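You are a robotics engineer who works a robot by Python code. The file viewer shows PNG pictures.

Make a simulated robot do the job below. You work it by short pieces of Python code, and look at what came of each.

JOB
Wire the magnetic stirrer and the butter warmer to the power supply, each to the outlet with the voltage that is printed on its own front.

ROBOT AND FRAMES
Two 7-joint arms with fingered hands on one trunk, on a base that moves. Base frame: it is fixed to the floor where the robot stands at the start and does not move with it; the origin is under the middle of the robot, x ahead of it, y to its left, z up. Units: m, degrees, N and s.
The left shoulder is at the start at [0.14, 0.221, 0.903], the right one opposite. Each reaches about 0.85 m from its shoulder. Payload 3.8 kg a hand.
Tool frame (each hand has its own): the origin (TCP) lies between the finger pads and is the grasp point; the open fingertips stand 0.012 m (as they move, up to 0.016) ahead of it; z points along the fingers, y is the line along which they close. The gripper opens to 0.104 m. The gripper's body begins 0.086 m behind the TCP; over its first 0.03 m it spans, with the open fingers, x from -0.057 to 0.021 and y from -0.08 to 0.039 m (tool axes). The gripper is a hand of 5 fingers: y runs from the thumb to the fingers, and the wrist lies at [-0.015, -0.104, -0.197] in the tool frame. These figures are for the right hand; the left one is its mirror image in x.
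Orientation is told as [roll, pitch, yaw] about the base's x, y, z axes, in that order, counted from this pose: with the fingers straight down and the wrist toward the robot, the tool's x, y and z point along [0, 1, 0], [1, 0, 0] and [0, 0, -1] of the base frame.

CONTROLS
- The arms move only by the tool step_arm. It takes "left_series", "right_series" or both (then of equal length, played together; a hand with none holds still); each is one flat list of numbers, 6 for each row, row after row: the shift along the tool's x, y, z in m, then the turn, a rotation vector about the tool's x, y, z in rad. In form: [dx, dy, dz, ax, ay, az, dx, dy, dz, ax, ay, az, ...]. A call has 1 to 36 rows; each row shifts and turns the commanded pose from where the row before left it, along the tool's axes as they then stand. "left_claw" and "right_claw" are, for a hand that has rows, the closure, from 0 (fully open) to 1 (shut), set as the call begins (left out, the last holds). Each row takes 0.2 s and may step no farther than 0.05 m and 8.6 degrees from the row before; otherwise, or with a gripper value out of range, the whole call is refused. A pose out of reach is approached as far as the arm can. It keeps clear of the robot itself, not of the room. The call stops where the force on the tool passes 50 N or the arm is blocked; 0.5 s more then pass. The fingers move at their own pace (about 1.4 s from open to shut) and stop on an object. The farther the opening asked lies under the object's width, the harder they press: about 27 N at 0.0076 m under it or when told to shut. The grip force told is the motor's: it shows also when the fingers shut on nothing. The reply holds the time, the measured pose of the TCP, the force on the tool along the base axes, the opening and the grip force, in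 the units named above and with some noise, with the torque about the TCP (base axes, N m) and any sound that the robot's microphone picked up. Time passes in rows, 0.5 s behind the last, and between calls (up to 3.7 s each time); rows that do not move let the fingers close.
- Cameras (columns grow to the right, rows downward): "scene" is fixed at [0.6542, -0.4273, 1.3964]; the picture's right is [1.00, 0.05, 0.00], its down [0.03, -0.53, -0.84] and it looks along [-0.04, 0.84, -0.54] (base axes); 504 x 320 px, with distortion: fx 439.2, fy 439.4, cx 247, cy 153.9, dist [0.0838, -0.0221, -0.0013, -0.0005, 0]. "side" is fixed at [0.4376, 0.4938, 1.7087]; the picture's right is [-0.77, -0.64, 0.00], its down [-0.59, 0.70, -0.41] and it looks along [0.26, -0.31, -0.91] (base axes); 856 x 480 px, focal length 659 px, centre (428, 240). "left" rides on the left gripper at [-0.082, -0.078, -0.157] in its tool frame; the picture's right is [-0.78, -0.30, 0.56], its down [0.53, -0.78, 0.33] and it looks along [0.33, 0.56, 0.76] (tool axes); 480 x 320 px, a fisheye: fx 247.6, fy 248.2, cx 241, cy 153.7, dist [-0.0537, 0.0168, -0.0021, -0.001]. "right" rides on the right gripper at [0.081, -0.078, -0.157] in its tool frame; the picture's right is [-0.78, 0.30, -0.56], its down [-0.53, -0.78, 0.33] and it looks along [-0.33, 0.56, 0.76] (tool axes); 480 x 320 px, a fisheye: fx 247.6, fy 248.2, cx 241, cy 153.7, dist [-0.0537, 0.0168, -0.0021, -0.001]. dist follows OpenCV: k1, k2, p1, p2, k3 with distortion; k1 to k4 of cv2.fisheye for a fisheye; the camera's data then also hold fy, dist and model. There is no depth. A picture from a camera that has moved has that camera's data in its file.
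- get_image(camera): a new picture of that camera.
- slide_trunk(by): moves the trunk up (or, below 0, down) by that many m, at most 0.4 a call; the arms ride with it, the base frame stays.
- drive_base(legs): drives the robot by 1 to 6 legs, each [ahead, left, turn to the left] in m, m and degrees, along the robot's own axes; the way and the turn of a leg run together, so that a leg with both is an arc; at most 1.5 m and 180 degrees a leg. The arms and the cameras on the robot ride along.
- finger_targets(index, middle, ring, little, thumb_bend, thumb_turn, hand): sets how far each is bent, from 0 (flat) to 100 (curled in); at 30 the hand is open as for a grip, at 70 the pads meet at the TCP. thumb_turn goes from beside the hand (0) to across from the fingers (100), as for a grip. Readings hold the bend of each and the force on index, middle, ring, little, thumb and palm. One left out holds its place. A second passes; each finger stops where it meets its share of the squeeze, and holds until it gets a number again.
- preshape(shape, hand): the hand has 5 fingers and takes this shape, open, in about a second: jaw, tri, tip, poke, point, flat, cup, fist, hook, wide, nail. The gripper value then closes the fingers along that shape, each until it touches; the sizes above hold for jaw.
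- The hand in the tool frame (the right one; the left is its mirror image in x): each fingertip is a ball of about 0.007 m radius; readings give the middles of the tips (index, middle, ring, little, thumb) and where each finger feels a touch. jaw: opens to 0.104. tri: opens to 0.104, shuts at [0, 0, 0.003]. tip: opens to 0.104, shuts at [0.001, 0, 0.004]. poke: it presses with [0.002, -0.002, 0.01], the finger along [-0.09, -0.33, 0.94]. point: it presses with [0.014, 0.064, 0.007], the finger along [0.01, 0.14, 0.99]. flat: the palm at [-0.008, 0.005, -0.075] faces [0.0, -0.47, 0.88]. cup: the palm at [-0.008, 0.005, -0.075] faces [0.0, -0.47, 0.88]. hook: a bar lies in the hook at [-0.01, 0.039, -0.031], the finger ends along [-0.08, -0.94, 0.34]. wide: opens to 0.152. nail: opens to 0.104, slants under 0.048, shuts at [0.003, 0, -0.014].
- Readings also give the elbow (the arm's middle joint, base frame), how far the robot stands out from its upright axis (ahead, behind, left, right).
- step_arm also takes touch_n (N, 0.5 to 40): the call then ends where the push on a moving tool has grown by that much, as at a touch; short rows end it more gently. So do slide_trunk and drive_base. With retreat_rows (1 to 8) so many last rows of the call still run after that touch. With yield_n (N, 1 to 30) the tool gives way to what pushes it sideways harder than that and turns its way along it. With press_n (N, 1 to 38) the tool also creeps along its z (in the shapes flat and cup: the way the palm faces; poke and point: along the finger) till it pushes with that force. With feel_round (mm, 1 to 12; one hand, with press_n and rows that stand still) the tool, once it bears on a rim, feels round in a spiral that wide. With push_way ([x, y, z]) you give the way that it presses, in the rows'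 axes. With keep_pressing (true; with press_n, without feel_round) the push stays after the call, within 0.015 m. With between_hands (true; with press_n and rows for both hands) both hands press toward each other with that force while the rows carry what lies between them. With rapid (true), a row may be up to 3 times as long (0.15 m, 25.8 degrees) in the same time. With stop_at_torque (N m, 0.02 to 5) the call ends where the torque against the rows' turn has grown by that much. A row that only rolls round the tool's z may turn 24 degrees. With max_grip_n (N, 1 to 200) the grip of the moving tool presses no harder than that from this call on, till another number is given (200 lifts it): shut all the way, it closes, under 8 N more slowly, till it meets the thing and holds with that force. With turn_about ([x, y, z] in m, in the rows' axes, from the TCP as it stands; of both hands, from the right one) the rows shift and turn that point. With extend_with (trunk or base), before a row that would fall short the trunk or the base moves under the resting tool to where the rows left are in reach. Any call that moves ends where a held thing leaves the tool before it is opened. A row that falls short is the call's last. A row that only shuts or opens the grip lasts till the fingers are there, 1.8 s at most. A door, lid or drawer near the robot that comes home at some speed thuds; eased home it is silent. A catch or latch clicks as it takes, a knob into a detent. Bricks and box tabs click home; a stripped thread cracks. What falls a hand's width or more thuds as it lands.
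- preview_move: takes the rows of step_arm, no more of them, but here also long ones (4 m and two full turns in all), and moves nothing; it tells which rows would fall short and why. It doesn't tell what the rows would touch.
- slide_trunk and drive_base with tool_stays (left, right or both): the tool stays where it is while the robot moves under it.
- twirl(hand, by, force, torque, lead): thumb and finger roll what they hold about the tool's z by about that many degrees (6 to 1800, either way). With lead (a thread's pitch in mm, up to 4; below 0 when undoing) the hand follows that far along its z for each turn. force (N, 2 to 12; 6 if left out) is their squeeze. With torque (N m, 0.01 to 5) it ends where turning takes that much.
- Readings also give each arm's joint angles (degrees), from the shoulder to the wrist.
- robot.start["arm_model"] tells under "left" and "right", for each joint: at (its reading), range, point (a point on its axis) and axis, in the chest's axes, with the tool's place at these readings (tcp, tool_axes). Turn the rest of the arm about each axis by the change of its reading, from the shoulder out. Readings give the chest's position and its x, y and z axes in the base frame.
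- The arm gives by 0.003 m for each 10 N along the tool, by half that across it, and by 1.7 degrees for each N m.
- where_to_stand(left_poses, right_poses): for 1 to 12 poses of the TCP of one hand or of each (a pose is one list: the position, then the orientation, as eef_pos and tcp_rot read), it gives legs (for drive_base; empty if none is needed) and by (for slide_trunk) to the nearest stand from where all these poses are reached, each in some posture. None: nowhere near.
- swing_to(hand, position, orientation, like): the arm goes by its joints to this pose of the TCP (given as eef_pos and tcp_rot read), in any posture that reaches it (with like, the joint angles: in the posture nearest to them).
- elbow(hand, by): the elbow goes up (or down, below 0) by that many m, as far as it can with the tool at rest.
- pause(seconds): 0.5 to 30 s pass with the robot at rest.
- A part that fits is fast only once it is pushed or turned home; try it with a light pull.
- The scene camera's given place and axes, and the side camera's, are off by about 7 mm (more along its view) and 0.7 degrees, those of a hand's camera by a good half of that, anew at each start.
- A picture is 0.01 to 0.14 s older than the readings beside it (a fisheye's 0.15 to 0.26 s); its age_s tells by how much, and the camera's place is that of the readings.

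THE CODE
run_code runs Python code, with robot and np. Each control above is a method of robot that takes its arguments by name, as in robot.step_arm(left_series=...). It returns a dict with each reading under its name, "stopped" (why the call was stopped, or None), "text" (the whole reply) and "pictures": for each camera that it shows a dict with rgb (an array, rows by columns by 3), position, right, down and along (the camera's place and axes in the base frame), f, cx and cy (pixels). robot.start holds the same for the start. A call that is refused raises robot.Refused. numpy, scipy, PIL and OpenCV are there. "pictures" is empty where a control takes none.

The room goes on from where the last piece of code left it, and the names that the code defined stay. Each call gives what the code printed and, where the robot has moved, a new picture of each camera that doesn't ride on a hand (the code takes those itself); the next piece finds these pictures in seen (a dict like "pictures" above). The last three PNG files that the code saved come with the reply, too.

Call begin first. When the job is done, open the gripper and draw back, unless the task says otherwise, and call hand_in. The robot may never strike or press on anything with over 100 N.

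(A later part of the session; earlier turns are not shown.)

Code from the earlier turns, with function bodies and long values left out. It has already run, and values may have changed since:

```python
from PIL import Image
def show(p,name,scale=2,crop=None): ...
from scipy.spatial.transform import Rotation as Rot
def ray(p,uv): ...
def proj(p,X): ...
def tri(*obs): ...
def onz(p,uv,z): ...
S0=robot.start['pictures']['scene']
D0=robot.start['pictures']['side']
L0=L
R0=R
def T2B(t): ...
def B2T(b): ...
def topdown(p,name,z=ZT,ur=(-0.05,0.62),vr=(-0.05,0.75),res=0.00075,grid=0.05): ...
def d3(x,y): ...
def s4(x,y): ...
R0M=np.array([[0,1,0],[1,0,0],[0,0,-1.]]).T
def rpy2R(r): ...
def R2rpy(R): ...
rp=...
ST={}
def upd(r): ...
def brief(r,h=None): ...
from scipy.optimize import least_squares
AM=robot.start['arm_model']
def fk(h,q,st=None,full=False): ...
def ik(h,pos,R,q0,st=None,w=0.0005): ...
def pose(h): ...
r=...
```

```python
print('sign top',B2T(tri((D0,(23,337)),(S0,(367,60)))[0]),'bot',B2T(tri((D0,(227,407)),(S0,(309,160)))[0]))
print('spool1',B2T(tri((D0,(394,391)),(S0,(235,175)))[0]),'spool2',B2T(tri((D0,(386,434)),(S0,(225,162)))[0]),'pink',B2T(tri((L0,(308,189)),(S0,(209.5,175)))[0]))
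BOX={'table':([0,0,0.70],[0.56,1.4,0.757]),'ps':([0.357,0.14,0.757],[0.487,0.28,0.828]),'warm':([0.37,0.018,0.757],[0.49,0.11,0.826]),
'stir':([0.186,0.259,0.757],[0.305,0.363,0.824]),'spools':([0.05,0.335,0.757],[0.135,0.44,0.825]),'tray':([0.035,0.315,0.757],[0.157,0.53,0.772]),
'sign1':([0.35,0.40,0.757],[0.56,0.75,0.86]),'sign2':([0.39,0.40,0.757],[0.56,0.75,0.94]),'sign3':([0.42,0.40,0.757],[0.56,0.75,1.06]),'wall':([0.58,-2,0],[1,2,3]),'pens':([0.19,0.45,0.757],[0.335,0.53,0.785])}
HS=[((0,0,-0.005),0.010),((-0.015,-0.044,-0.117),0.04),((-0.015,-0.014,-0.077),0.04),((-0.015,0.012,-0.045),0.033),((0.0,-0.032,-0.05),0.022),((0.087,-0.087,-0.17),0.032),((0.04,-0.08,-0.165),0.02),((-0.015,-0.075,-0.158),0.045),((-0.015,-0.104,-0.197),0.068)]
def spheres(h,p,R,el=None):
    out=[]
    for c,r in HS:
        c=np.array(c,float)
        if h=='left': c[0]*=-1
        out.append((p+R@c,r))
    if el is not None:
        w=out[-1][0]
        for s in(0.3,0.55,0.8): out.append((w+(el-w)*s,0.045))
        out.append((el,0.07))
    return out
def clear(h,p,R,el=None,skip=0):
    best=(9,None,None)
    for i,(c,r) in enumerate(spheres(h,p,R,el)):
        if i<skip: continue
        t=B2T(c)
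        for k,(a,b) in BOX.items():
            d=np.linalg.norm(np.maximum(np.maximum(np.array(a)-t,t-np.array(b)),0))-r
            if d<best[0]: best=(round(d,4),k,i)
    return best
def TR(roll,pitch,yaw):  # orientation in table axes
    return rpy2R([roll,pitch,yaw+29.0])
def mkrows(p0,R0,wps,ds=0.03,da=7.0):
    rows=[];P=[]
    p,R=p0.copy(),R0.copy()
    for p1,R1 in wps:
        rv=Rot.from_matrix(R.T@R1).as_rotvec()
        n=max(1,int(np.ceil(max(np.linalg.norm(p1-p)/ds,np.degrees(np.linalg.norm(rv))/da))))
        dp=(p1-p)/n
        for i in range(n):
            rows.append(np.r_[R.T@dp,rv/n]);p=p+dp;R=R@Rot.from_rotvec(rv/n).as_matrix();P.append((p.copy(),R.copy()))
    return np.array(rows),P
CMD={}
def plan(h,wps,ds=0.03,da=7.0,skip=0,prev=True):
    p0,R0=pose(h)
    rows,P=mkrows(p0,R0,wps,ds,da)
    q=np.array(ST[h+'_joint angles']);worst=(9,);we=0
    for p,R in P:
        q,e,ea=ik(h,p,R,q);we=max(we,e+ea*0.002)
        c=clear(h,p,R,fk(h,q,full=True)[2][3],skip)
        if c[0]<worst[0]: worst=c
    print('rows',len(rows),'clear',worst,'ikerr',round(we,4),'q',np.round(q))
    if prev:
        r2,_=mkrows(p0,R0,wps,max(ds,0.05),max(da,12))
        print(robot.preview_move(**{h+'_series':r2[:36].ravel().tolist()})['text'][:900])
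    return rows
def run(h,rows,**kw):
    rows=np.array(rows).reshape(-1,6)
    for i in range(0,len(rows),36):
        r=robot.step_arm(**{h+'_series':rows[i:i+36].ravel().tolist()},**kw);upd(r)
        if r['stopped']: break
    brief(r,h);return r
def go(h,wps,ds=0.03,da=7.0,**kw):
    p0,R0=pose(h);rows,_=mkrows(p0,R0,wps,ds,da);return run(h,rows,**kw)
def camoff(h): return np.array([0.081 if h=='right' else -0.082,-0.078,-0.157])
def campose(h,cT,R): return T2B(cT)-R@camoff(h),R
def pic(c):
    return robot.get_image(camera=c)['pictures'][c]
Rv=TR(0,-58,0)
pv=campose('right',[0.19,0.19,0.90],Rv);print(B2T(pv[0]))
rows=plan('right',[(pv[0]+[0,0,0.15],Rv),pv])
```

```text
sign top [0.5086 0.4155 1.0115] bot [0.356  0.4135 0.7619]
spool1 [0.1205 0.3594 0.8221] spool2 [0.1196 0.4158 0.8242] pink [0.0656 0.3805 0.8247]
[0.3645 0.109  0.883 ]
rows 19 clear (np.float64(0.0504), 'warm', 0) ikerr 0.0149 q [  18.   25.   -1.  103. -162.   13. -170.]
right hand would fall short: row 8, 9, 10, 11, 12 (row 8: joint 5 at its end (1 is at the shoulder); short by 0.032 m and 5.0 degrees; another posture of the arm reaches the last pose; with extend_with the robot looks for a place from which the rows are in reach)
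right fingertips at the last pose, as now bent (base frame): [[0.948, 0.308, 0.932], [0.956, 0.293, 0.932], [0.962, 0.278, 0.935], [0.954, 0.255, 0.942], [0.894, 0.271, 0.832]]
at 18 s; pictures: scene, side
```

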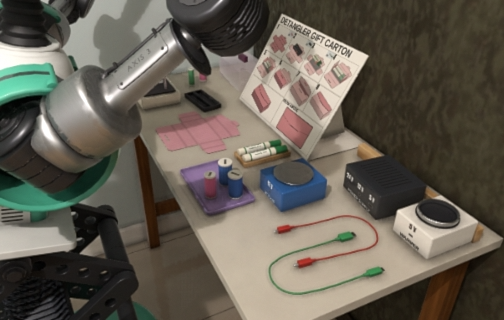

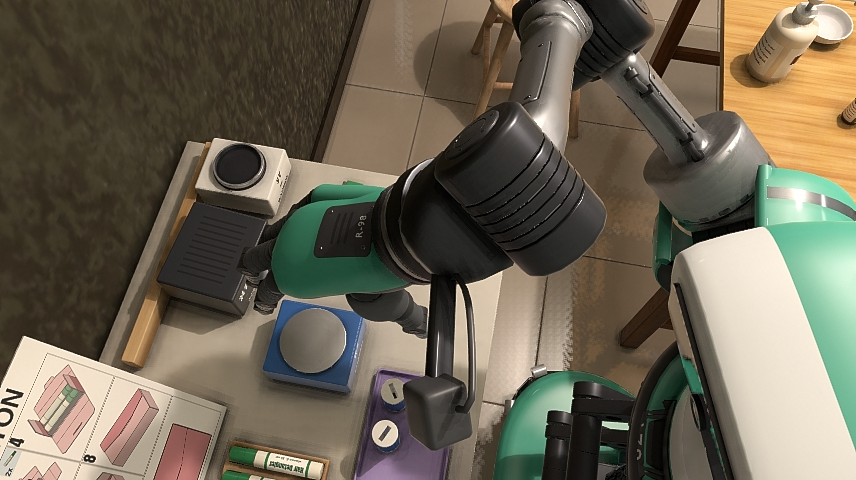

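```python
def chain(h,poses,q0,lab=None):
    q=np.array(q0,float)
    for i,(p,R) in enumerate(poses):
        q,e,ea=ik(h,p,R,q)
        el=fk(h,q,full=True)[2][3]
        print(lab[i] if lab else i,np.round(q),round(e,4),round(ea,1),'el',B2T(el),clear(h,p,R,el,1))
ys=[90,60,30,0,-30,-60,-90]
for q0 in([50,30,-20,80,-150,60,-100],[50,30,-20,80,30,-60,80]):
    print(q0)
    chain('right',[(T2B([0.16,0.15,0.77+0.03*min(i,2)]),TR(0,0,y)) for i,y in enumerate(ys)]+[(T2B([0.34,0.215,0.79]),TR(0,0,-95)),(T2B([0.35,0.065,0.79]),TR(0,0,-90)),(T2B([0.17,0.31,0.79]),TR(0,0,-90)),pv],q0,ys+['ps','w','st','view'])
```

```text
[50, 30, -20, 80, -150, 60, -100]
90 [ 125.   63. -145.  125. -133.   23. -170.] 0.0603 29.9 el [-0.0894 -0.0793  1.1243] (np.float64(0.025), 'table', 3)
60 [ 135.   72. -145.  126. -112.   31. -170.] 0.027 14.6 el [-0.1315 -0.0982  1.1285] (np.float64(0.055), 'table', 3)
30 [ 141.   82. -142.  128. -107.   40. -160.] 0.0 0.0 el [-0.1739 -0.1123  1.1087] (np.float64(0.085), 'table', 3)
0 [ 136.   76. -138.  134. -131.   56. -109.] 0.0 0.0 el [-0.1496 -0.1052  1.1201] (np.float64(0.085), 'table', 3)
-30 [ 131.   63. -133.  133. -130.   77.  -73.] 0.0 0.0 el [-0.092  -0.0771  1.1447] (np.float64(0.085), 'table', 3)
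-60 [ 126.   51. -127.  126. -116.   92.  -46.] 0.0 0.0 el [-0.0414 -0.0383  1.1551] (np.float64(0.085), 'table', 3)
-90 [ 121.   43. -122.  114.  -99.  101.  -24.] 0.0 0.0 el [-0.0109 -0.0079  1.1509] (np.float64(0.0767), 'stir', 4)
ps [ 104.    7. -118.   46.  -96.   96.  -47.] 0.0 0.0 el [0.061  0.1631 1.0826] (np.float64(-0.0034), 'ps', 4)
w [ 107.   25. -122.   56. -101.   86.  -58.] 0.0 0.0 el [0.0415 0.069  1.0976] (np.float64(0.0024), 'warm', 4)
st [ 108.   14. -113.   94.  -93.  104.  -13.] 0.0 0.0 el [0.0563 0.1247 1.1087] (np.float64(-0.0001), 'stir', 3)
view [ 136.   44. -145.  106. -162.   52.  -65.] 0.0315 28.1 el [-0.036  -0.0181  1.1913] (np.float64(0.0593), 'ps', 4)
[50, 30, -20, 80, 30, -60, 80]
90 [ 39.  57. -30. 100.  96. -80. -67.] 0.0 0.0 el [-0.1349 -0.0644  0.9492] (np.float64(0.025), 'table', 3)
60 [ 29.  68. -23. 115.  88. -63. -33.] 0.0 0.0 el [-0.1747 -0.0925  0.982 ] (np.float64(0.055), 'table', 3)
30 [ 20.  72. -14. 128.  66. -60.  11.] 0.0 0.0 el [-0.1929 -0.1014  0.9973] (np.float64(0.085), 'table', 3)
0 [ 23.  63. -17. 134.  40. -79.  46.] 0.0 0.0 el [-0.1816 -0.0818  0.9555] (np.float64(0.085), 'table', 3)
-30 [  31.   49.  -27.  133.   21. -105.   70.] 0.0 0.0 el [-0.1433 -0.0393  0.9087] (np.float64(0.085), 'table', 3)
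-60 [  78.   57.  -76.  126.   44. -113.  119.] 0.0 0.0 el [-0.0638 -0.0555  1.0198] (np.float64(0.085), 'table', 3)
-90 [ 104.   48. -102.  114.   71. -113.  153.] 0.0 0.0 el [-0.0174 -0.0253  1.0889] (np.float64(0.0767), 'stir', 4)
ps [  97.    9. -103.   46.   68. -102.  132.] 0.0 0.0 el [0.0589 0.154  1.0579] (np.float64(-0.0034), 'ps', 4)
w [  99.   28. -105.   56.   65.  -93.  119.] 0.0 0.0 el [0.0362 0.0576 1.0687] (np.float64(0.0024), 'warm', 4)
st [  98.   18. -102.   94.   77. -113.  166.] 0.0 0.0 el [0.0531 0.1108 1.0636] (np.float64(-0.0001), 'stir', 3)
view [ 119.   55. -145.  105.  -38.  -62.  144.] 0.0 0.0 el [-0.053  -0.0559  1.118 ] (np.float64(0.0593), 'ps', 4)
at 18 s; pictures: none, as the robot has not moved
```

```python
r=robot.preshape(shape='fist',hand='right');upd(r);print(r['right_fingertips'])
pa=T2B([0.30,0.11,1.10])
q,e,ea=ik('right',pa,Rv,[50,50,-50,100,0,-40,60]);print(q,e,ea)
r=robot.swing_to(hand='right',position=pa.tolist(),orientation=R2rpy(Rv).tolist(),like=q.tolist());brief(r,'right')
rows=plan('right',[pv])
```

```text
[[0.0063, -0.006, -0.0566], [-0.0077, -0.0081, -0.0549], [-0.0253, -0.0114, -0.0563], [-0.0371, -0.0113, -0.0603], [0.0196, 0.0199, -0.0191]]
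[ 52.6588  79.611  -33.1457 129.219    3.0685 -44.6139  79.2142] 5.494047043670428e-07 9.601014749216018e-05
t=26.7 stop=None
 right T=[0.2991 0.1103 1.1004] rot=[-0.2, -58.2, 29.0] F=[-0.4, -0.2, -0.4] w=0.0 g=0.1 q=[-2.2, 111.4, 12.8, 129.6, -7.5, -46.3, 115.9]
rows 8 clear (np.float64(0.0504), 'warm', 0) ikerr 0.0 q [-53. 136.  21. 104. -33. -68. 153.]
every row is in reach
right fingertips at the last pose, as now bent (base frame): [[0.873, 0.267, 0.908], [0.88, 0.254, 0.907], [0.882, 0.237, 0.907], [0.886, 0.225, 0.91], [0.906, 0.3, 0.907]]
at 27 s; pictures: scene, side
```

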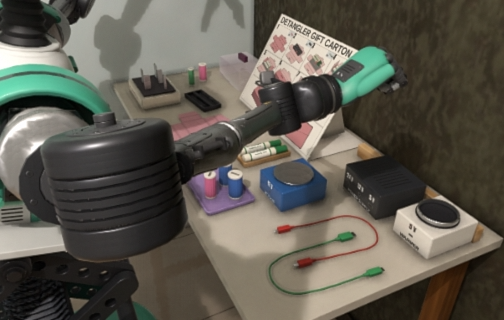

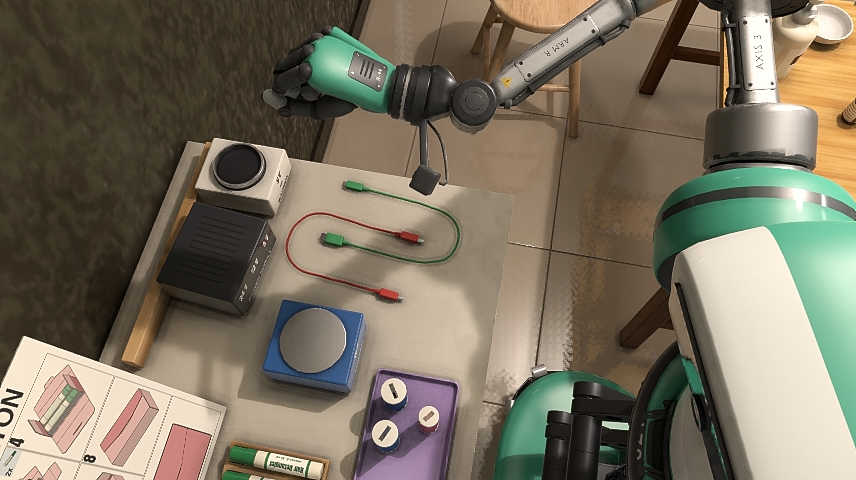

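```python
r=run('right',rows,touch_n=10)
print(ST['right_elbow'],ST['chest position'])
robot.pause(seconds=0.5)
V1=pic('right');show(V1,'v1.png',3)
```

```text
t=36.3 stop=None
 right T=[0.3627 0.1103 0.8822] rot=[0.1, -57.7, 29.0] F=[-0.2, -0.3, -0.2] w=0.0 g=0.0 q=[-56.3, 129.7, 27.7, 105.1, -35.5, -64.7, 148.0]
[0.6417, -0.0443, 1.1385] [0.2297, 0.2312, 1.0957]
at 37 s; pictures: scene, side, v1.png
```

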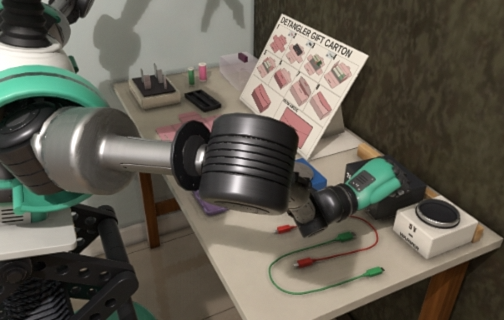

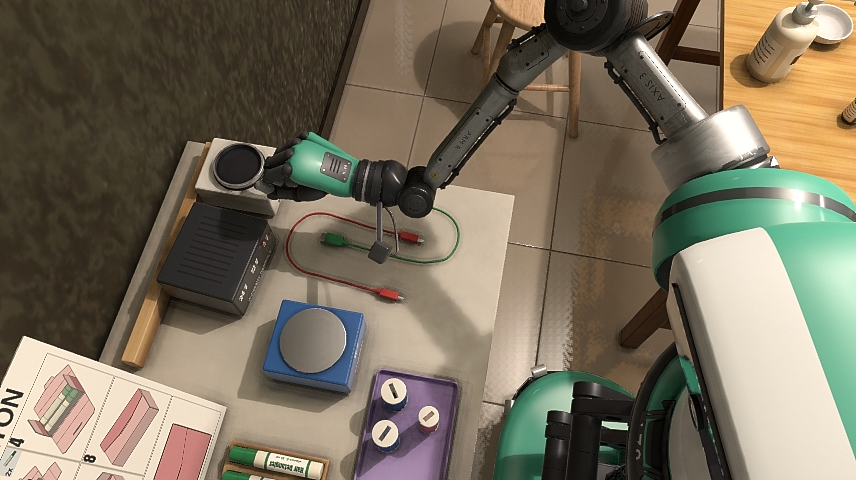

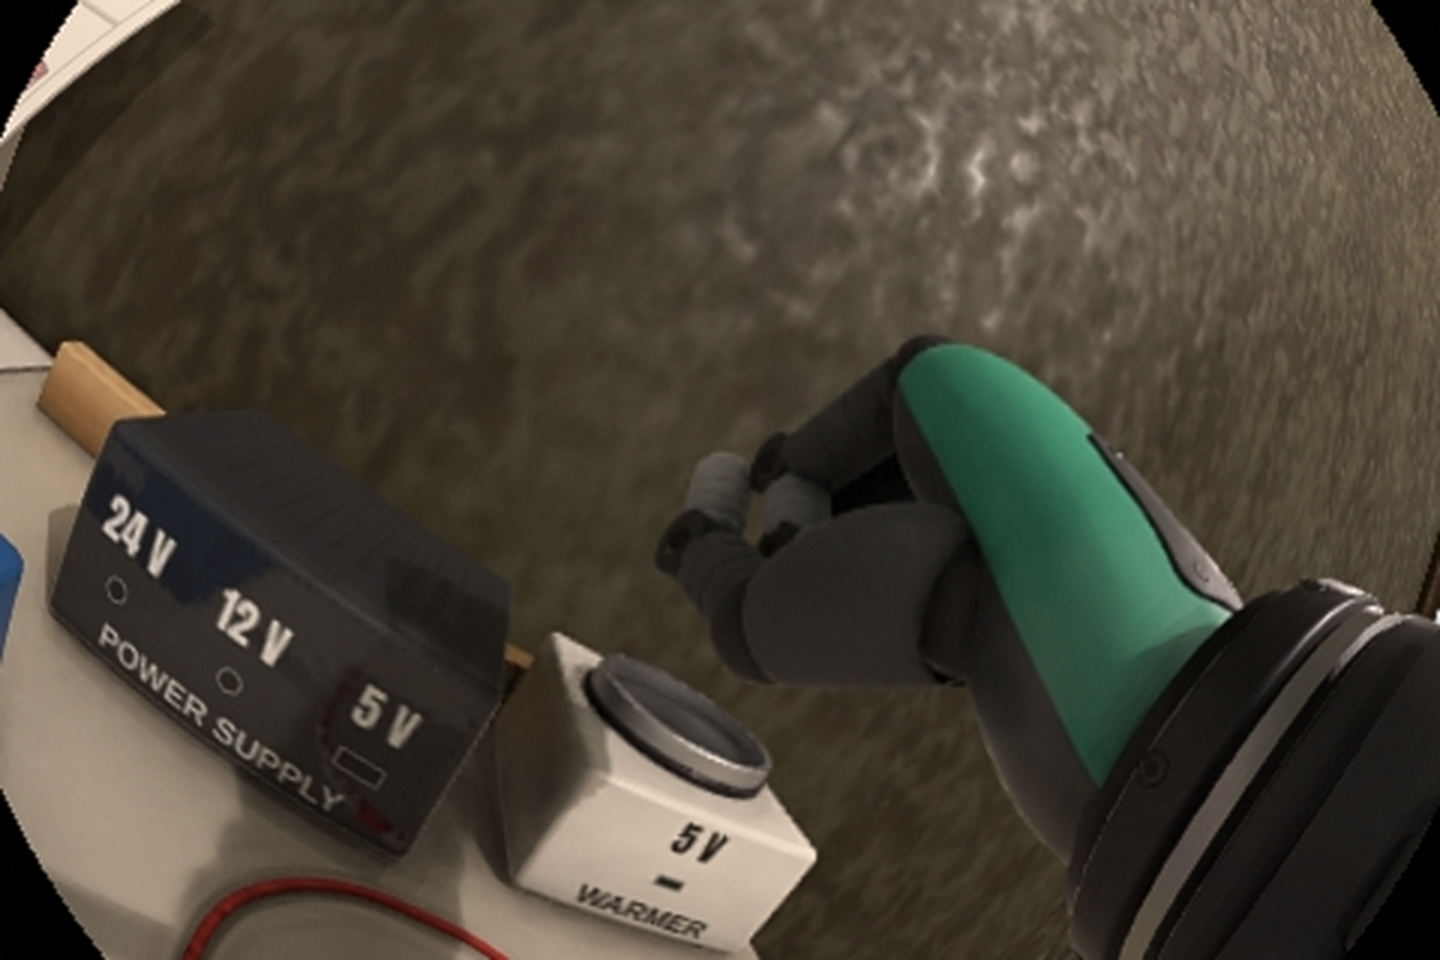

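```python
VIEWS=[]
def snap(c='right',n=3,wait=0.5):
    r=robot.pause(seconds=wait);upd(r)
    ps=[pic(c) for i in range(n)]
    p=dict(ps[-1]);p['rgb']=np.mean([a['rgb'] for a in ps],0).round().astype(np.uint8)
    p['cam']=c
    if c in('left','right'): p['tcp'],p['R']=pose(c)
    p['all']=np.array([a['position'] for a in ps])
    VIEWS.append(p);return p
p=snap();print(p['all'],p['tcp'])
def Rc(p): return np.array([p['right'],p['down'],p['along']]).T
print(p['R'].T@(p['position']-p['tcp']),(p['R'].T@Rc(p)).T)
R2=TR(0,-45,0);w2=campose('right',[0.05,0.28,0.90],R2);print(B2T(w2[0]))
rows=plan('right',[(T2B([0.28,0.13,0.90]),Rv),w2])
```

```text
[[0.7273 0.2717 0.9018]
 [0.7273 0.2717 0.9018]
 [0.7273 0.2717 0.9018]] [0.919  0.287  0.8823]
[ 0.0798 -0.0771 -0.1583] [[-0.7761  0.2964 -0.5566]
 [-0.5355 -0.7758  0.3338]
 [-0.3328  0.5571  0.7609]]
[0.2162 0.199  0.8441]
rows 7 clear (np.float64(0.0518), 'stir', 4) ikerr 0.0 q [-55. 128.  26. 135. -23. -80. 131.]
every row is in reach
right fingertips at the last pose, as now bent (base frame): [[0.708, 0.277, 0.88], [0.715, 0.264, 0.879], [0.717, 0.247, 0.881], [0.721, 0.235, 0.885], [0.74, 0.309, 0.869]]
at 37 s; pictures: scene, side
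```

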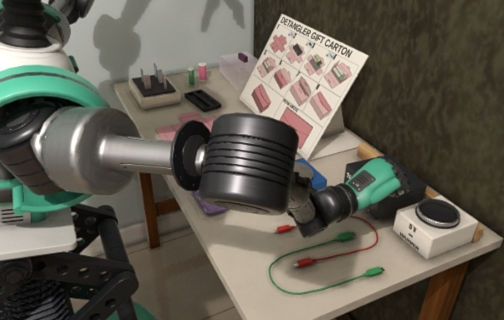

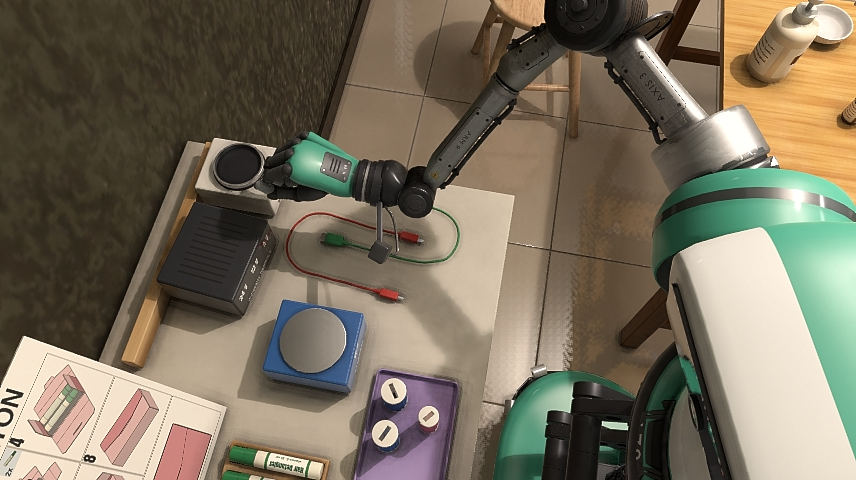

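```python
r=run('right',rows)
p=snap();show(p,'v2.png',3)
print(p['R'].T@(p['position']-p['tcp']),(p['R'].T@Rc(p)).T)
```

```text
t=39.2 stop=None
 right T=[0.2172 0.1962 0.8432] rot=[0.1, -45.3, 28.7] F=[-1.0, -0.3, 0.3] w=0.0 g=0.0 q=[-56.9, 127.1, 26.8, 134.4, -24.6, -80.3, 130.4]
[ 0.0793 -0.0779 -0.158 ] [[-0.7761  0.2947 -0.5576]
 [-0.5348 -0.776   0.3343]
 [-0.3342  0.5577  0.7598]]
at 40 s; pictures: scene, side, v2.png
```

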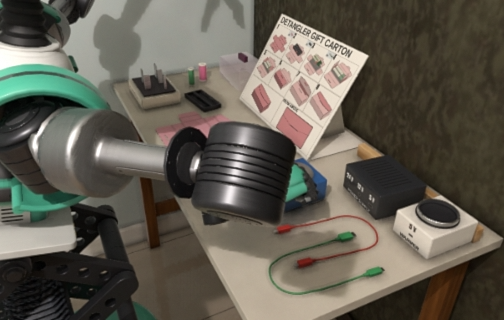

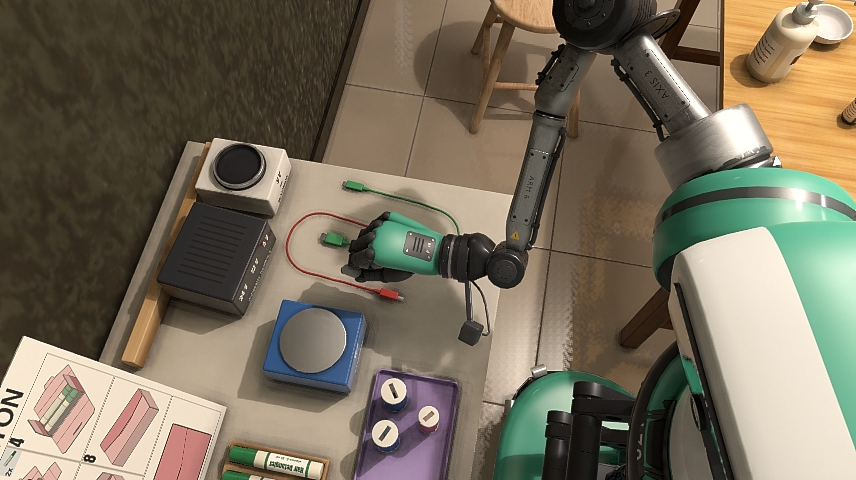

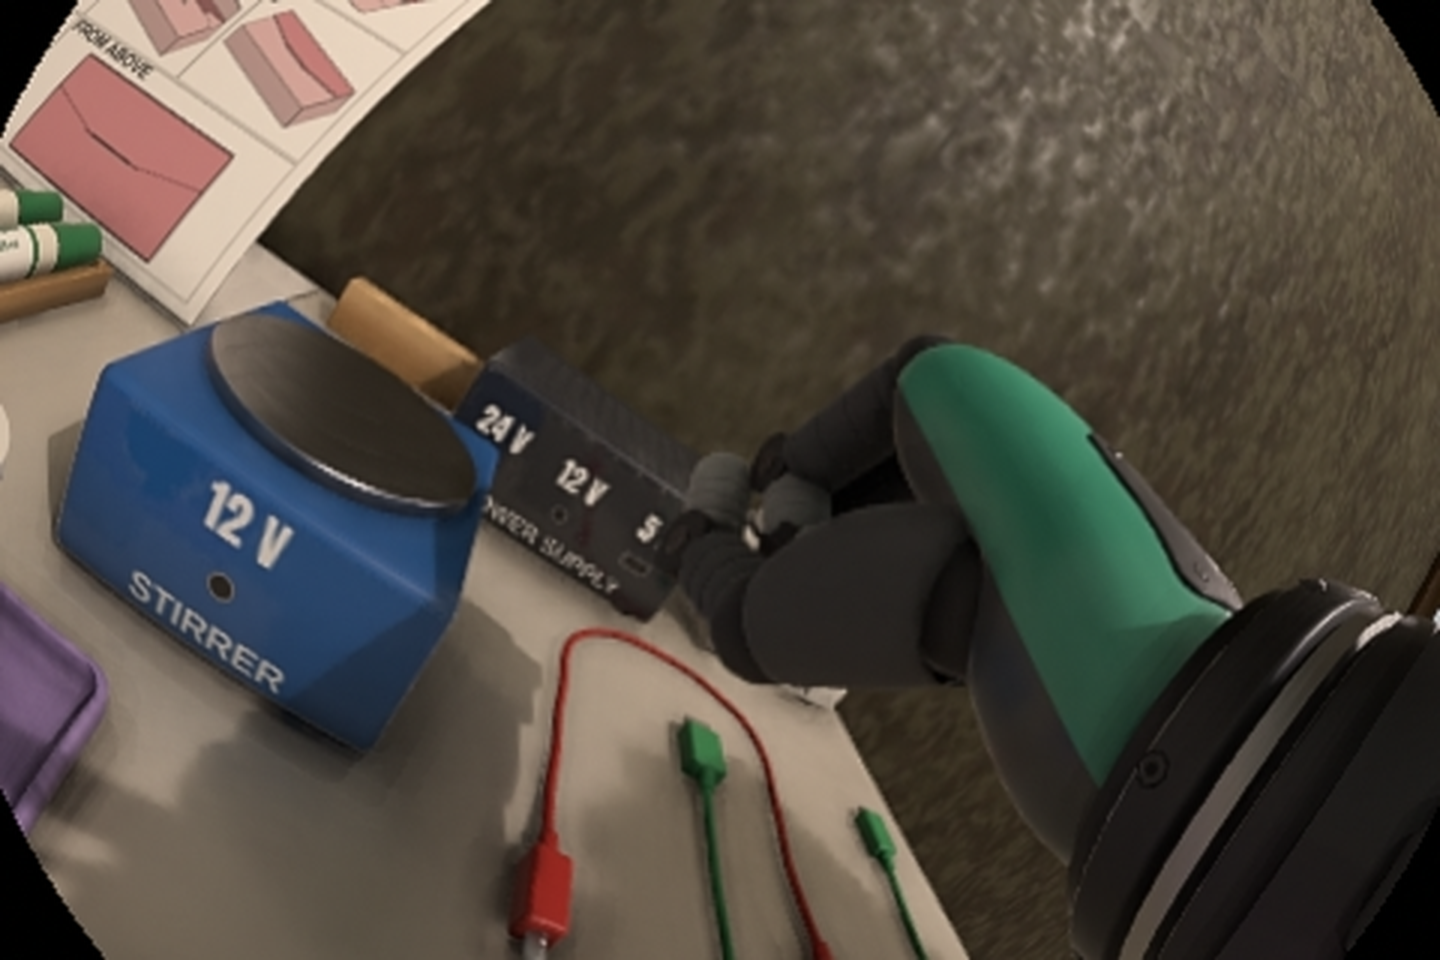

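```python
vl=[([0.07,0.20,0.90],TR(0,-45,25)),([0.14,0.08,0.92],TR(10,-40,25)),([0.25,0.10,0.91],TR(-15,-52,-15)),([0.25,0.21,0.91],TR(-15,-55,-5)),([0.20,0.24,0.96],TR(-30,-30,-25)),([0.24,0.22,1.0],TR(0,0,-60)),([0.16,0.2,1.0],TR(0,0,0)),([0.10,0.16,1.0],TR(0,0,50)),([0.09,0.11,0.99],TR(0,0,90))]
vw=[campose('right',c,R) for c,R in vl]
chain('right',vw,ST['right_joint angles'])
for w in vw: print(B2T(w[0]))
rows=plan('right',vw[:4]);rows=plan('right',vw)
```

```text
0 [-45. 124.  15. 121. -55. -48. 153.] 0.0 0.0 el [-0.0767 -0.0655  1.1596] (np.float64(0.0707), 'stir', 4)
1 [-64. 106.  47. 104. -78. -15. 170.] 0.0108 8.5 el [-0.1312 -0.1021  1.0946] (np.float64(0.0495), 'warm', 3)
2 [-64. 116.  45.  99. -17. -64. 118.] 0.0 0.0 el [-0.0868 -0.0812  1.1049] (np.float64(0.0785), 'warm', 4)
3 [-64. 131.  44. 101. -16. -71. 122.] 0.0 0.0 el [-0.0289 -0.0364  1.1186] (np.float64(0.0606), 'warm', 4)
4 [ -54.  128.   50.  121.   29. -102.   94.] 0.0 0.0 el [-0.0453 -0.0437  1.1539] (np.float64(0.1067), 'stir', 5)
5 [-63. 124.  64. 116.  60. -93. 121.] 0.0 0.0 el [-0.0521 -0.0555  1.1263] (np.float64(0.098), 'table', 3)
6 [-60. 109.  62. 117.  59. -53.  57.] 0.0 0.0 el [-0.1179 -0.096   1.1124] (np.float64(0.0948), 'ps', 3)
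7 [-64. 109.  66. 110. 101. -42. -18.] 0.0 0.0 el [-0.1154 -0.0953  1.1068] (np.float64(0.0789), 'stir', 3)
8 [-64. 115.  63. 103. 128. -57. -69.] 0.0 0.0 el [-0.0872 -0.0808  1.1126] (np.float64(0.047), 'stir', 3)
[0.2548 0.1968 0.8441]
[0.3146 0.1035 0.8409]
[ 0.3651 -0.0539  0.891 ]
[0.3909 0.0783 0.8989]
[0.2417 0.0566 0.9163]
[0.2089 0.112  0.843 ]
[0.238 0.119 0.843]
[0.2122 0.1677 0.843 ]
[0.171 0.188 0.833]
rows 22 clear (np.float64(0.0447), 'warm', 0) ikerr 0.0277 q [-64. 131.  44. 101. -16. -71. 122.]
right hand would fall short: row 5, 6, 7 (row 5: joint 1, 7 at its end (1 is at the shoulder); short by 0.013 m and 1.0 degrees; another posture of the arm reaches the last pose; with extend_with the robot looks for a place from which the rows are in reach)
right fingertips at the last pose, as now bent (base frame): [[0.907, 0.275, 0.926], [0.91, 0.26, 0.927], [0.907, 0.244, 0.93], [0.907, 0.232, 0.935], [0.948, 0.297, 0.921]]
rows 58 clear (np.float64(0.0447), 'warm', 0) ikerr 0.0277 q [-64. 115.  63. 103. 128. -57. -69.]
right hand would fall short: row 5, 6, 7 (row 5: joint 1, 7 at its end (1 is at the shoulder); short by 0.013 m and 1.0 degrees; another posture of the arm reaches the last pose; with extend_with the robot looks for a place from which the rows are in reach)
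right fingertips at the last pose, as now bent (base frame): [[0.742, 0.26, 0.899], [0.757, 0.258, 0.898], [0.773, 0.255, 0.904], [0.785, 0.256, 0.908], [0.729, 0.283, 0.86]]
at 40 s; pictures: scene, side
```

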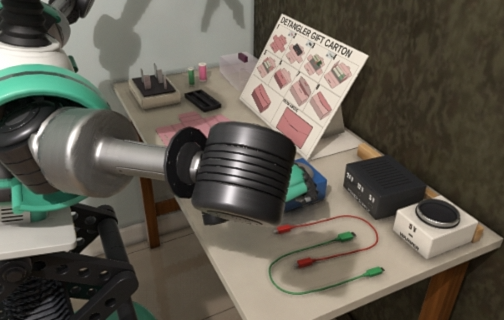

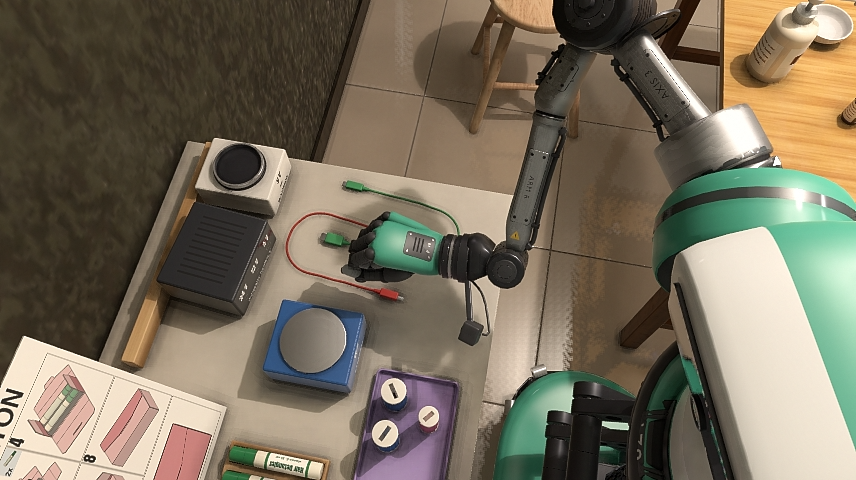

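```python
vw[1]=campose('right',[0.14,0.10,0.92],TR(0,-40,0))
ims=[]
for w in vw[:5]:
    rows=plan('right',[w],prev=False)
    r=run('right',rows)
    if r['stopped']: break
    ims.append(snap()['rgb'])
Image.fromarray(np.vstack([np.hstack(ims[0:2]),np.hstack(ims[2:4])])).resize((1920,1280),Image.LANCZOS).save('a.png')
show(VIEWS[-1],'b.png',2)
```

```text
rows 4 clear (np.float64(0.0559), 'stir', 4) ikerr 0.0 q [-46. 121.  18. 121. -56. -46. 151.]
t=41.1 stop=None
 right T=[0.2551 0.1989 0.8435] rot=[-0.1, -44.8, 54.2] F=[0.0, 0.4, 0.4] w=0.0 g=0.2 q=[-46.2, 120.5, 18.0, 121.1, -55.8, -45.0, 150.5]
rows 7 clear (np.float64(0.0677), 'warm', 0) ikerr 0.0 q [-32. 114.   6. 112. -36. -40. 144.]
t=44.2 stop=None
 right T=[0.3038 0.0196 0.8506] rot=[-0.1, -40.0, 29.1] F=[-0.2, -0.4, 0.0] w=0.0 g=0.1 q=[-34.9, 114.4, 8.6, 110.3, -36.3, -39.8, 145.1]
rows 5 clear (np.float64(0.0588), 'warm', 0) ikerr 0.0 q [-49. 130.  20.  98.  -9. -67. 134.]
t=46.1 stop=None
 right T=[ 0.3642 -0.0556  0.8918] rot=[-14.4, -52.1, 13.8] F=[0.0, 0.0, 0.3] w=0.0 g=0.2 q=[-48.5, 129.6, 19.4, 98.7, -9.9, -66.8, 134.0]
rows 5 clear (np.float64(0.0606), 'warm', 4) ikerr 0.0 q [-55. 141.  27. 100.  -9. -73. 134.]
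t=48.1 stop=None
 right T=[0.3913 0.0777 0.8989] rot=[-15.3, -54.9, 23.8] F=[0.8, -0.1, 0.3] w=0.0 g=0.0 q=[-53.7, 139.7, 28.9, 101.6, -9.1, -73.0, 131.7]
rows 6 clear (np.float64(0.0689), 'warm', 0) ikerr 0.0 q [-39. 138.  35. 122.  39. -96. 104.]
t=50.5 stop=None
 right T=[0.2421 0.0586 0.9147] rot=[-30.0, -30.0, 4.2] F=[0.0, -0.8, 0.3] w=0.0 g=0.1 q=[-43.0, 135.1, 38.4, 121.9, 35.9, -97.9, 101.6]
at 51 s; pictures: scene, side, a.png, b.png
```

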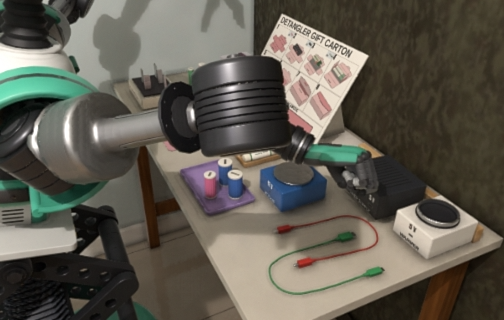

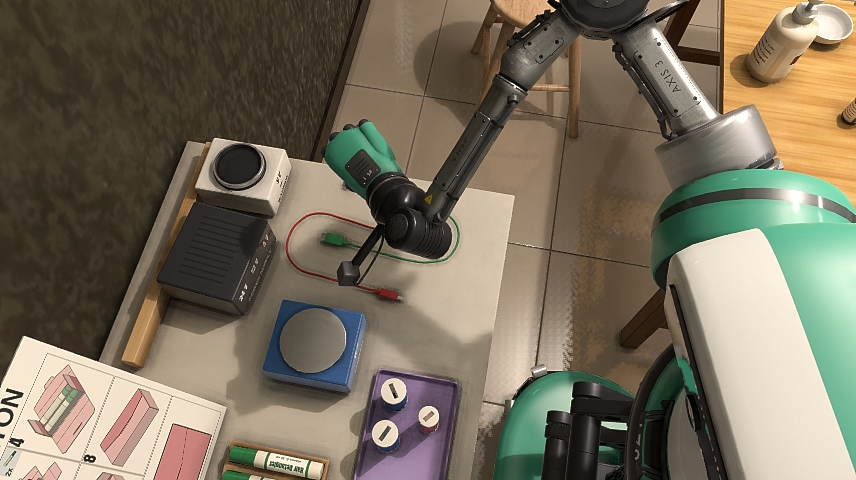

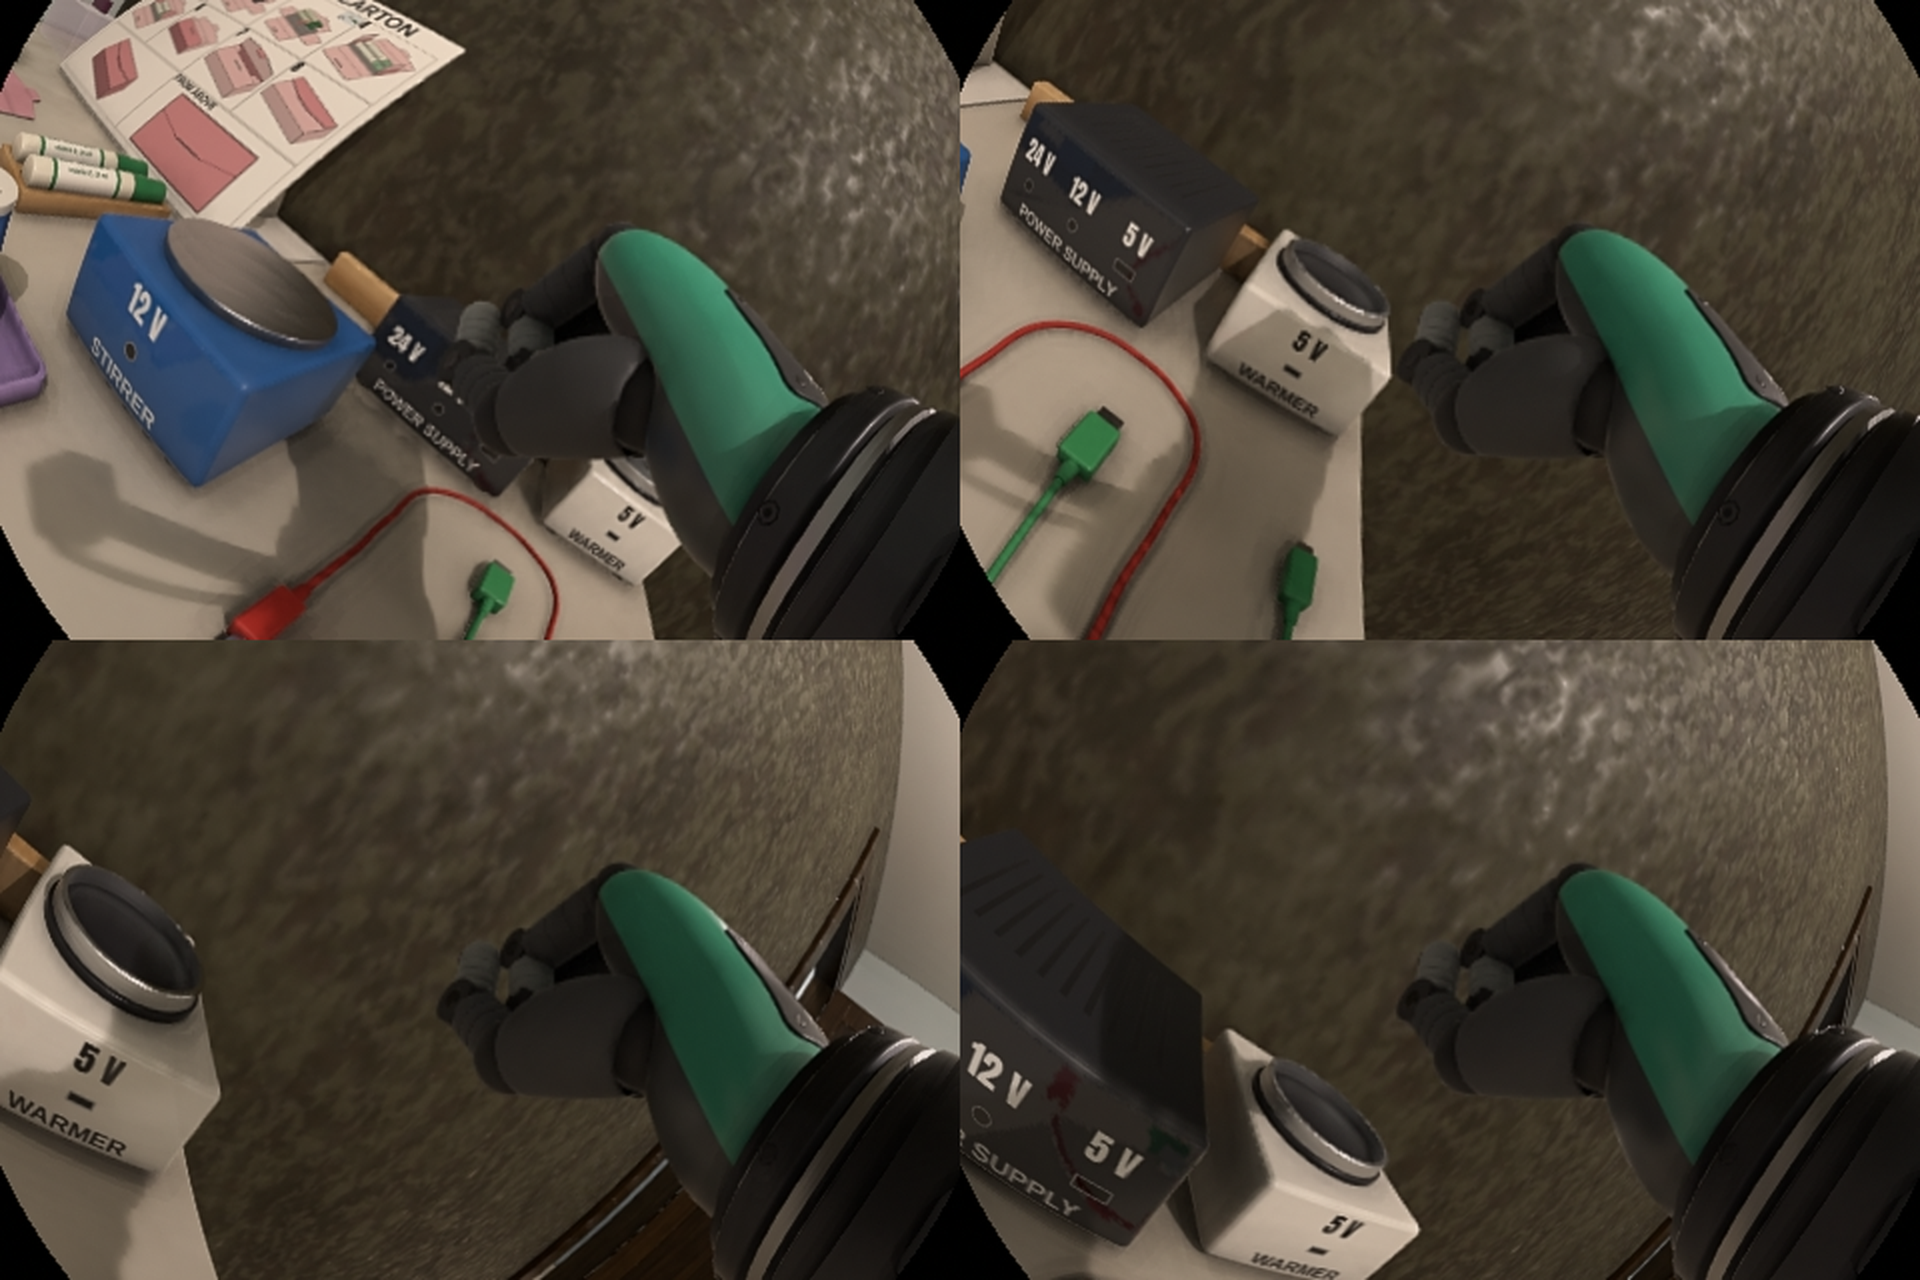

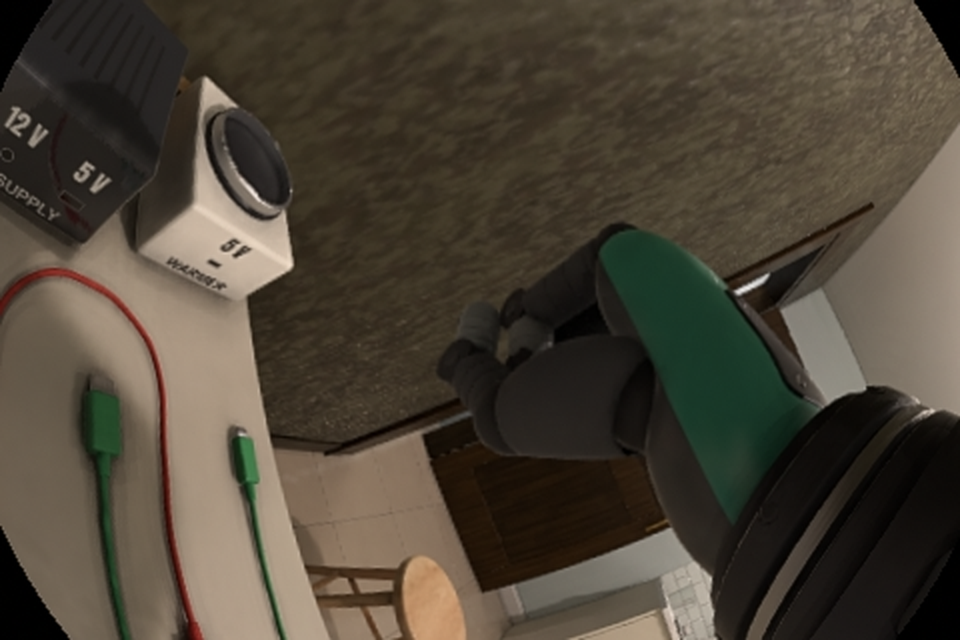

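```python
r=go('right',[(T2B([0.22,0.08,1.02]),TR(0,-10,0))])
pa=T2B([0.22,0.10,1.02]);Ra=TR(0,0,0)
q,e,ea=ik('right',pa,Ra,[80,60,-60,120,50,-80,70]);print(q,e,ea)
r=robot.swing_to(hand='right',position=pa.tolist(),orientation=R2rpy(Ra).tolist(),like=q.tolist());brief(r,'right')
vl=[([0.20,0.26,1.02],TR(0,0,-70)),([0.12,0.24,1.01],TR(0,0,-15)),([0.09,0.16,1.01],TR(0,0,35)),([0.09,0.08,1.0],TR(0,0,90))]
vw=[campose('right',c,R) for c,R in vl]
rows=plan('right',vw)
```

```text
t=52.8 stop=None
 right T=[0.2201 0.0798 1.0206] rot=[-0.1, -10.0, 29.0] F=[0.7, -0.2, -0.1] w=0.0 g=0.1 q=[-13.7, 98.0, 42.9, 122.9, 75.0, -63.2, 42.9]
[ 87.5274  71.6352 -50.6089 115.8856  72.7124 -86.5165  38.8159] 2.1766843053323592e-07 0.00011585005703621943
t=56.3 stop=None
 right T=[0.2203 0.0994 1.0196] rot=[-0.1, 0.2, 28.8] F=[-0.2, 0.3, -1.2] w=0.0 g=0.0 q=[-9.0, 111.3, 42.0, 115.4, 91.7, -67.8, 41.3]
rows 34 clear (np.float64(0.0766), 'stir', 3) ikerr 0.0 q [-40. 114.  43. 105. 138. -58. -75.]
every row is in reach
right fingertips at the last pose, as now bent (base frame): [[0.726, 0.228, 0.901], [0.739, 0.234, 0.9], [0.755, 0.24, 0.907], [0.765, 0.246, 0.911], [0.702, 0.242, 0.862]]
at 56 s; pictures: scene, side
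```

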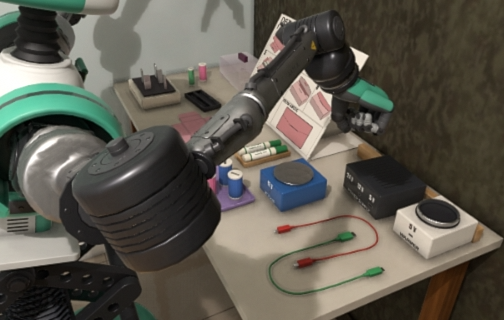

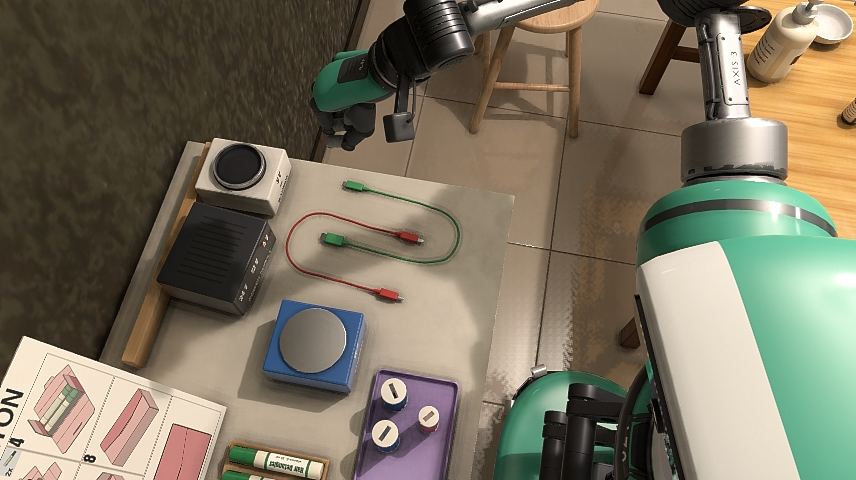

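```python
print(ST['chest position'],ST['trunk travel left (down, up)'],ST['right_elbow'])
r=robot.elbow(hand='right',by=-0.12);brief(r,'right');print(r['text'][:300]);print(ST['chest position'],ST['right_elbow'])
rows=plan('right',vw)
```

```text
[0.2383, 0.2361, 1.0739] [-0.174, 0.283] [0.5618, -0.142, 1.1696]
t=58.0 stop=None
 right T=[0.2204 0.0998 1.0197] rot=[0.0, 0.2, 28.8] F=[-0.5, 0.1, 0.7] w=0.0 g=0.0 q=[-42.9, 105.2, 81.2, 115.4, 83.9, -78.9, 40.9]
clock: 58.0
left_eef_pos: [0.4266, 0.7682, 1.211]
left_tcp_rot: [-0.1, 0.1, 28.3]
left_wrist_force: [-0.2, -0.1, 0.6]
left_torque: [-0.03, 0.01, 0.02]
left_width: 0.1039
left_grasp_force: 0.0
left_shape: jaw
left_bend: [30.0, 30.0, 30.0, 30.0, 30.0, 97.0]
left_finger forces: [0.0, 0.1, 0.0, 0.0, 0.1
[0.2392, 0.2358, 1.07] [0.5883, -0.1376, 1.114]
rows 34 clear (np.float64(0.0766), 'stir', 3) ikerr 0.0 q [-62. 109.  71. 105. 127. -65. -67.]
every row is in reach
right fingertips at the last pose, as now bent (base frame): [[0.726, 0.227, 0.901], [0.739, 0.234, 0.9], [0.755, 0.239, 0.906], [0.765, 0.246, 0.91], [0.702, 0.242, 0.862]]
at 58 s; pictures: scene, side
```

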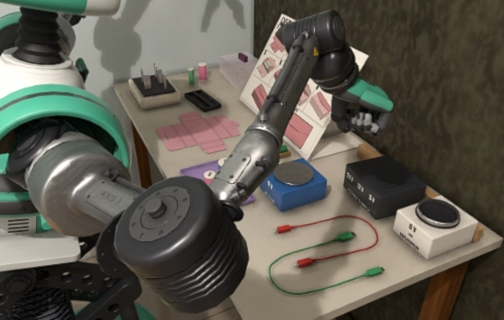

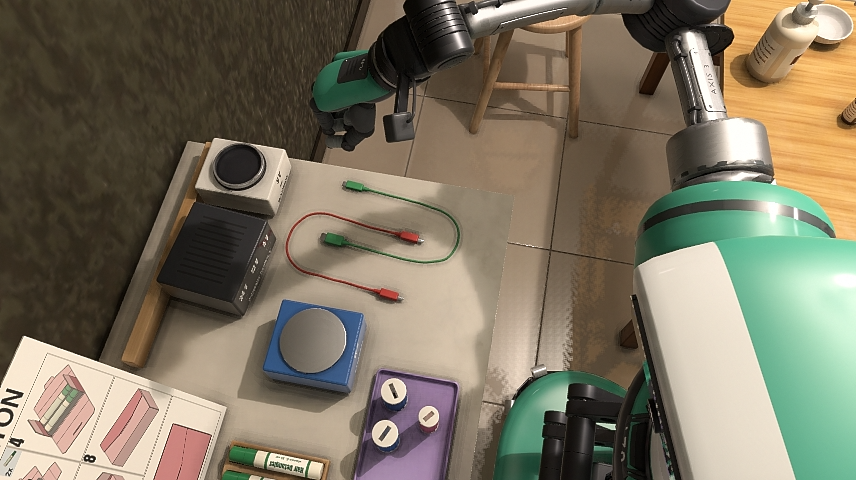

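```python
pa=T2B([0.24,0.25,1.02]);Ra=TR(0,-10,-30)
q,e,ea=ik('right',pa,Ra,[100,30,-60,90,60,-80,70]);print(q,e,ea)
try:
    r=robot.swing_to(hand='right',position=pa.tolist(),orientation=R2rpy(Ra).tolist(),like=[float(round(x)) for x in q]);brief(r,'right')
    print(ST['chest position'],ST['right_elbow'])
except robot.Refused as ex: print(ex)
```

```text
[ 112.2363   39.8085  -75.0078  114.8757   55.1616 -112.9109   89.9883] 4.892819007610617e-06 0.0011887434905187167
t=63.5 stop=None
 right T=[0.2403 0.2496 1.0198] rot=[0.1, -10.0, -1.1] F=[-0.9, -0.5, -0.1] w=0.0 g=0.0 q=[114.8, 40.2, -76.9, 114.9, 56.9, -112.0, 90.9]
[0.2396, 0.2372, 1.0664] [0.6668, 0.0241, 1.11]
at 63 s; pictures: scene, side
```

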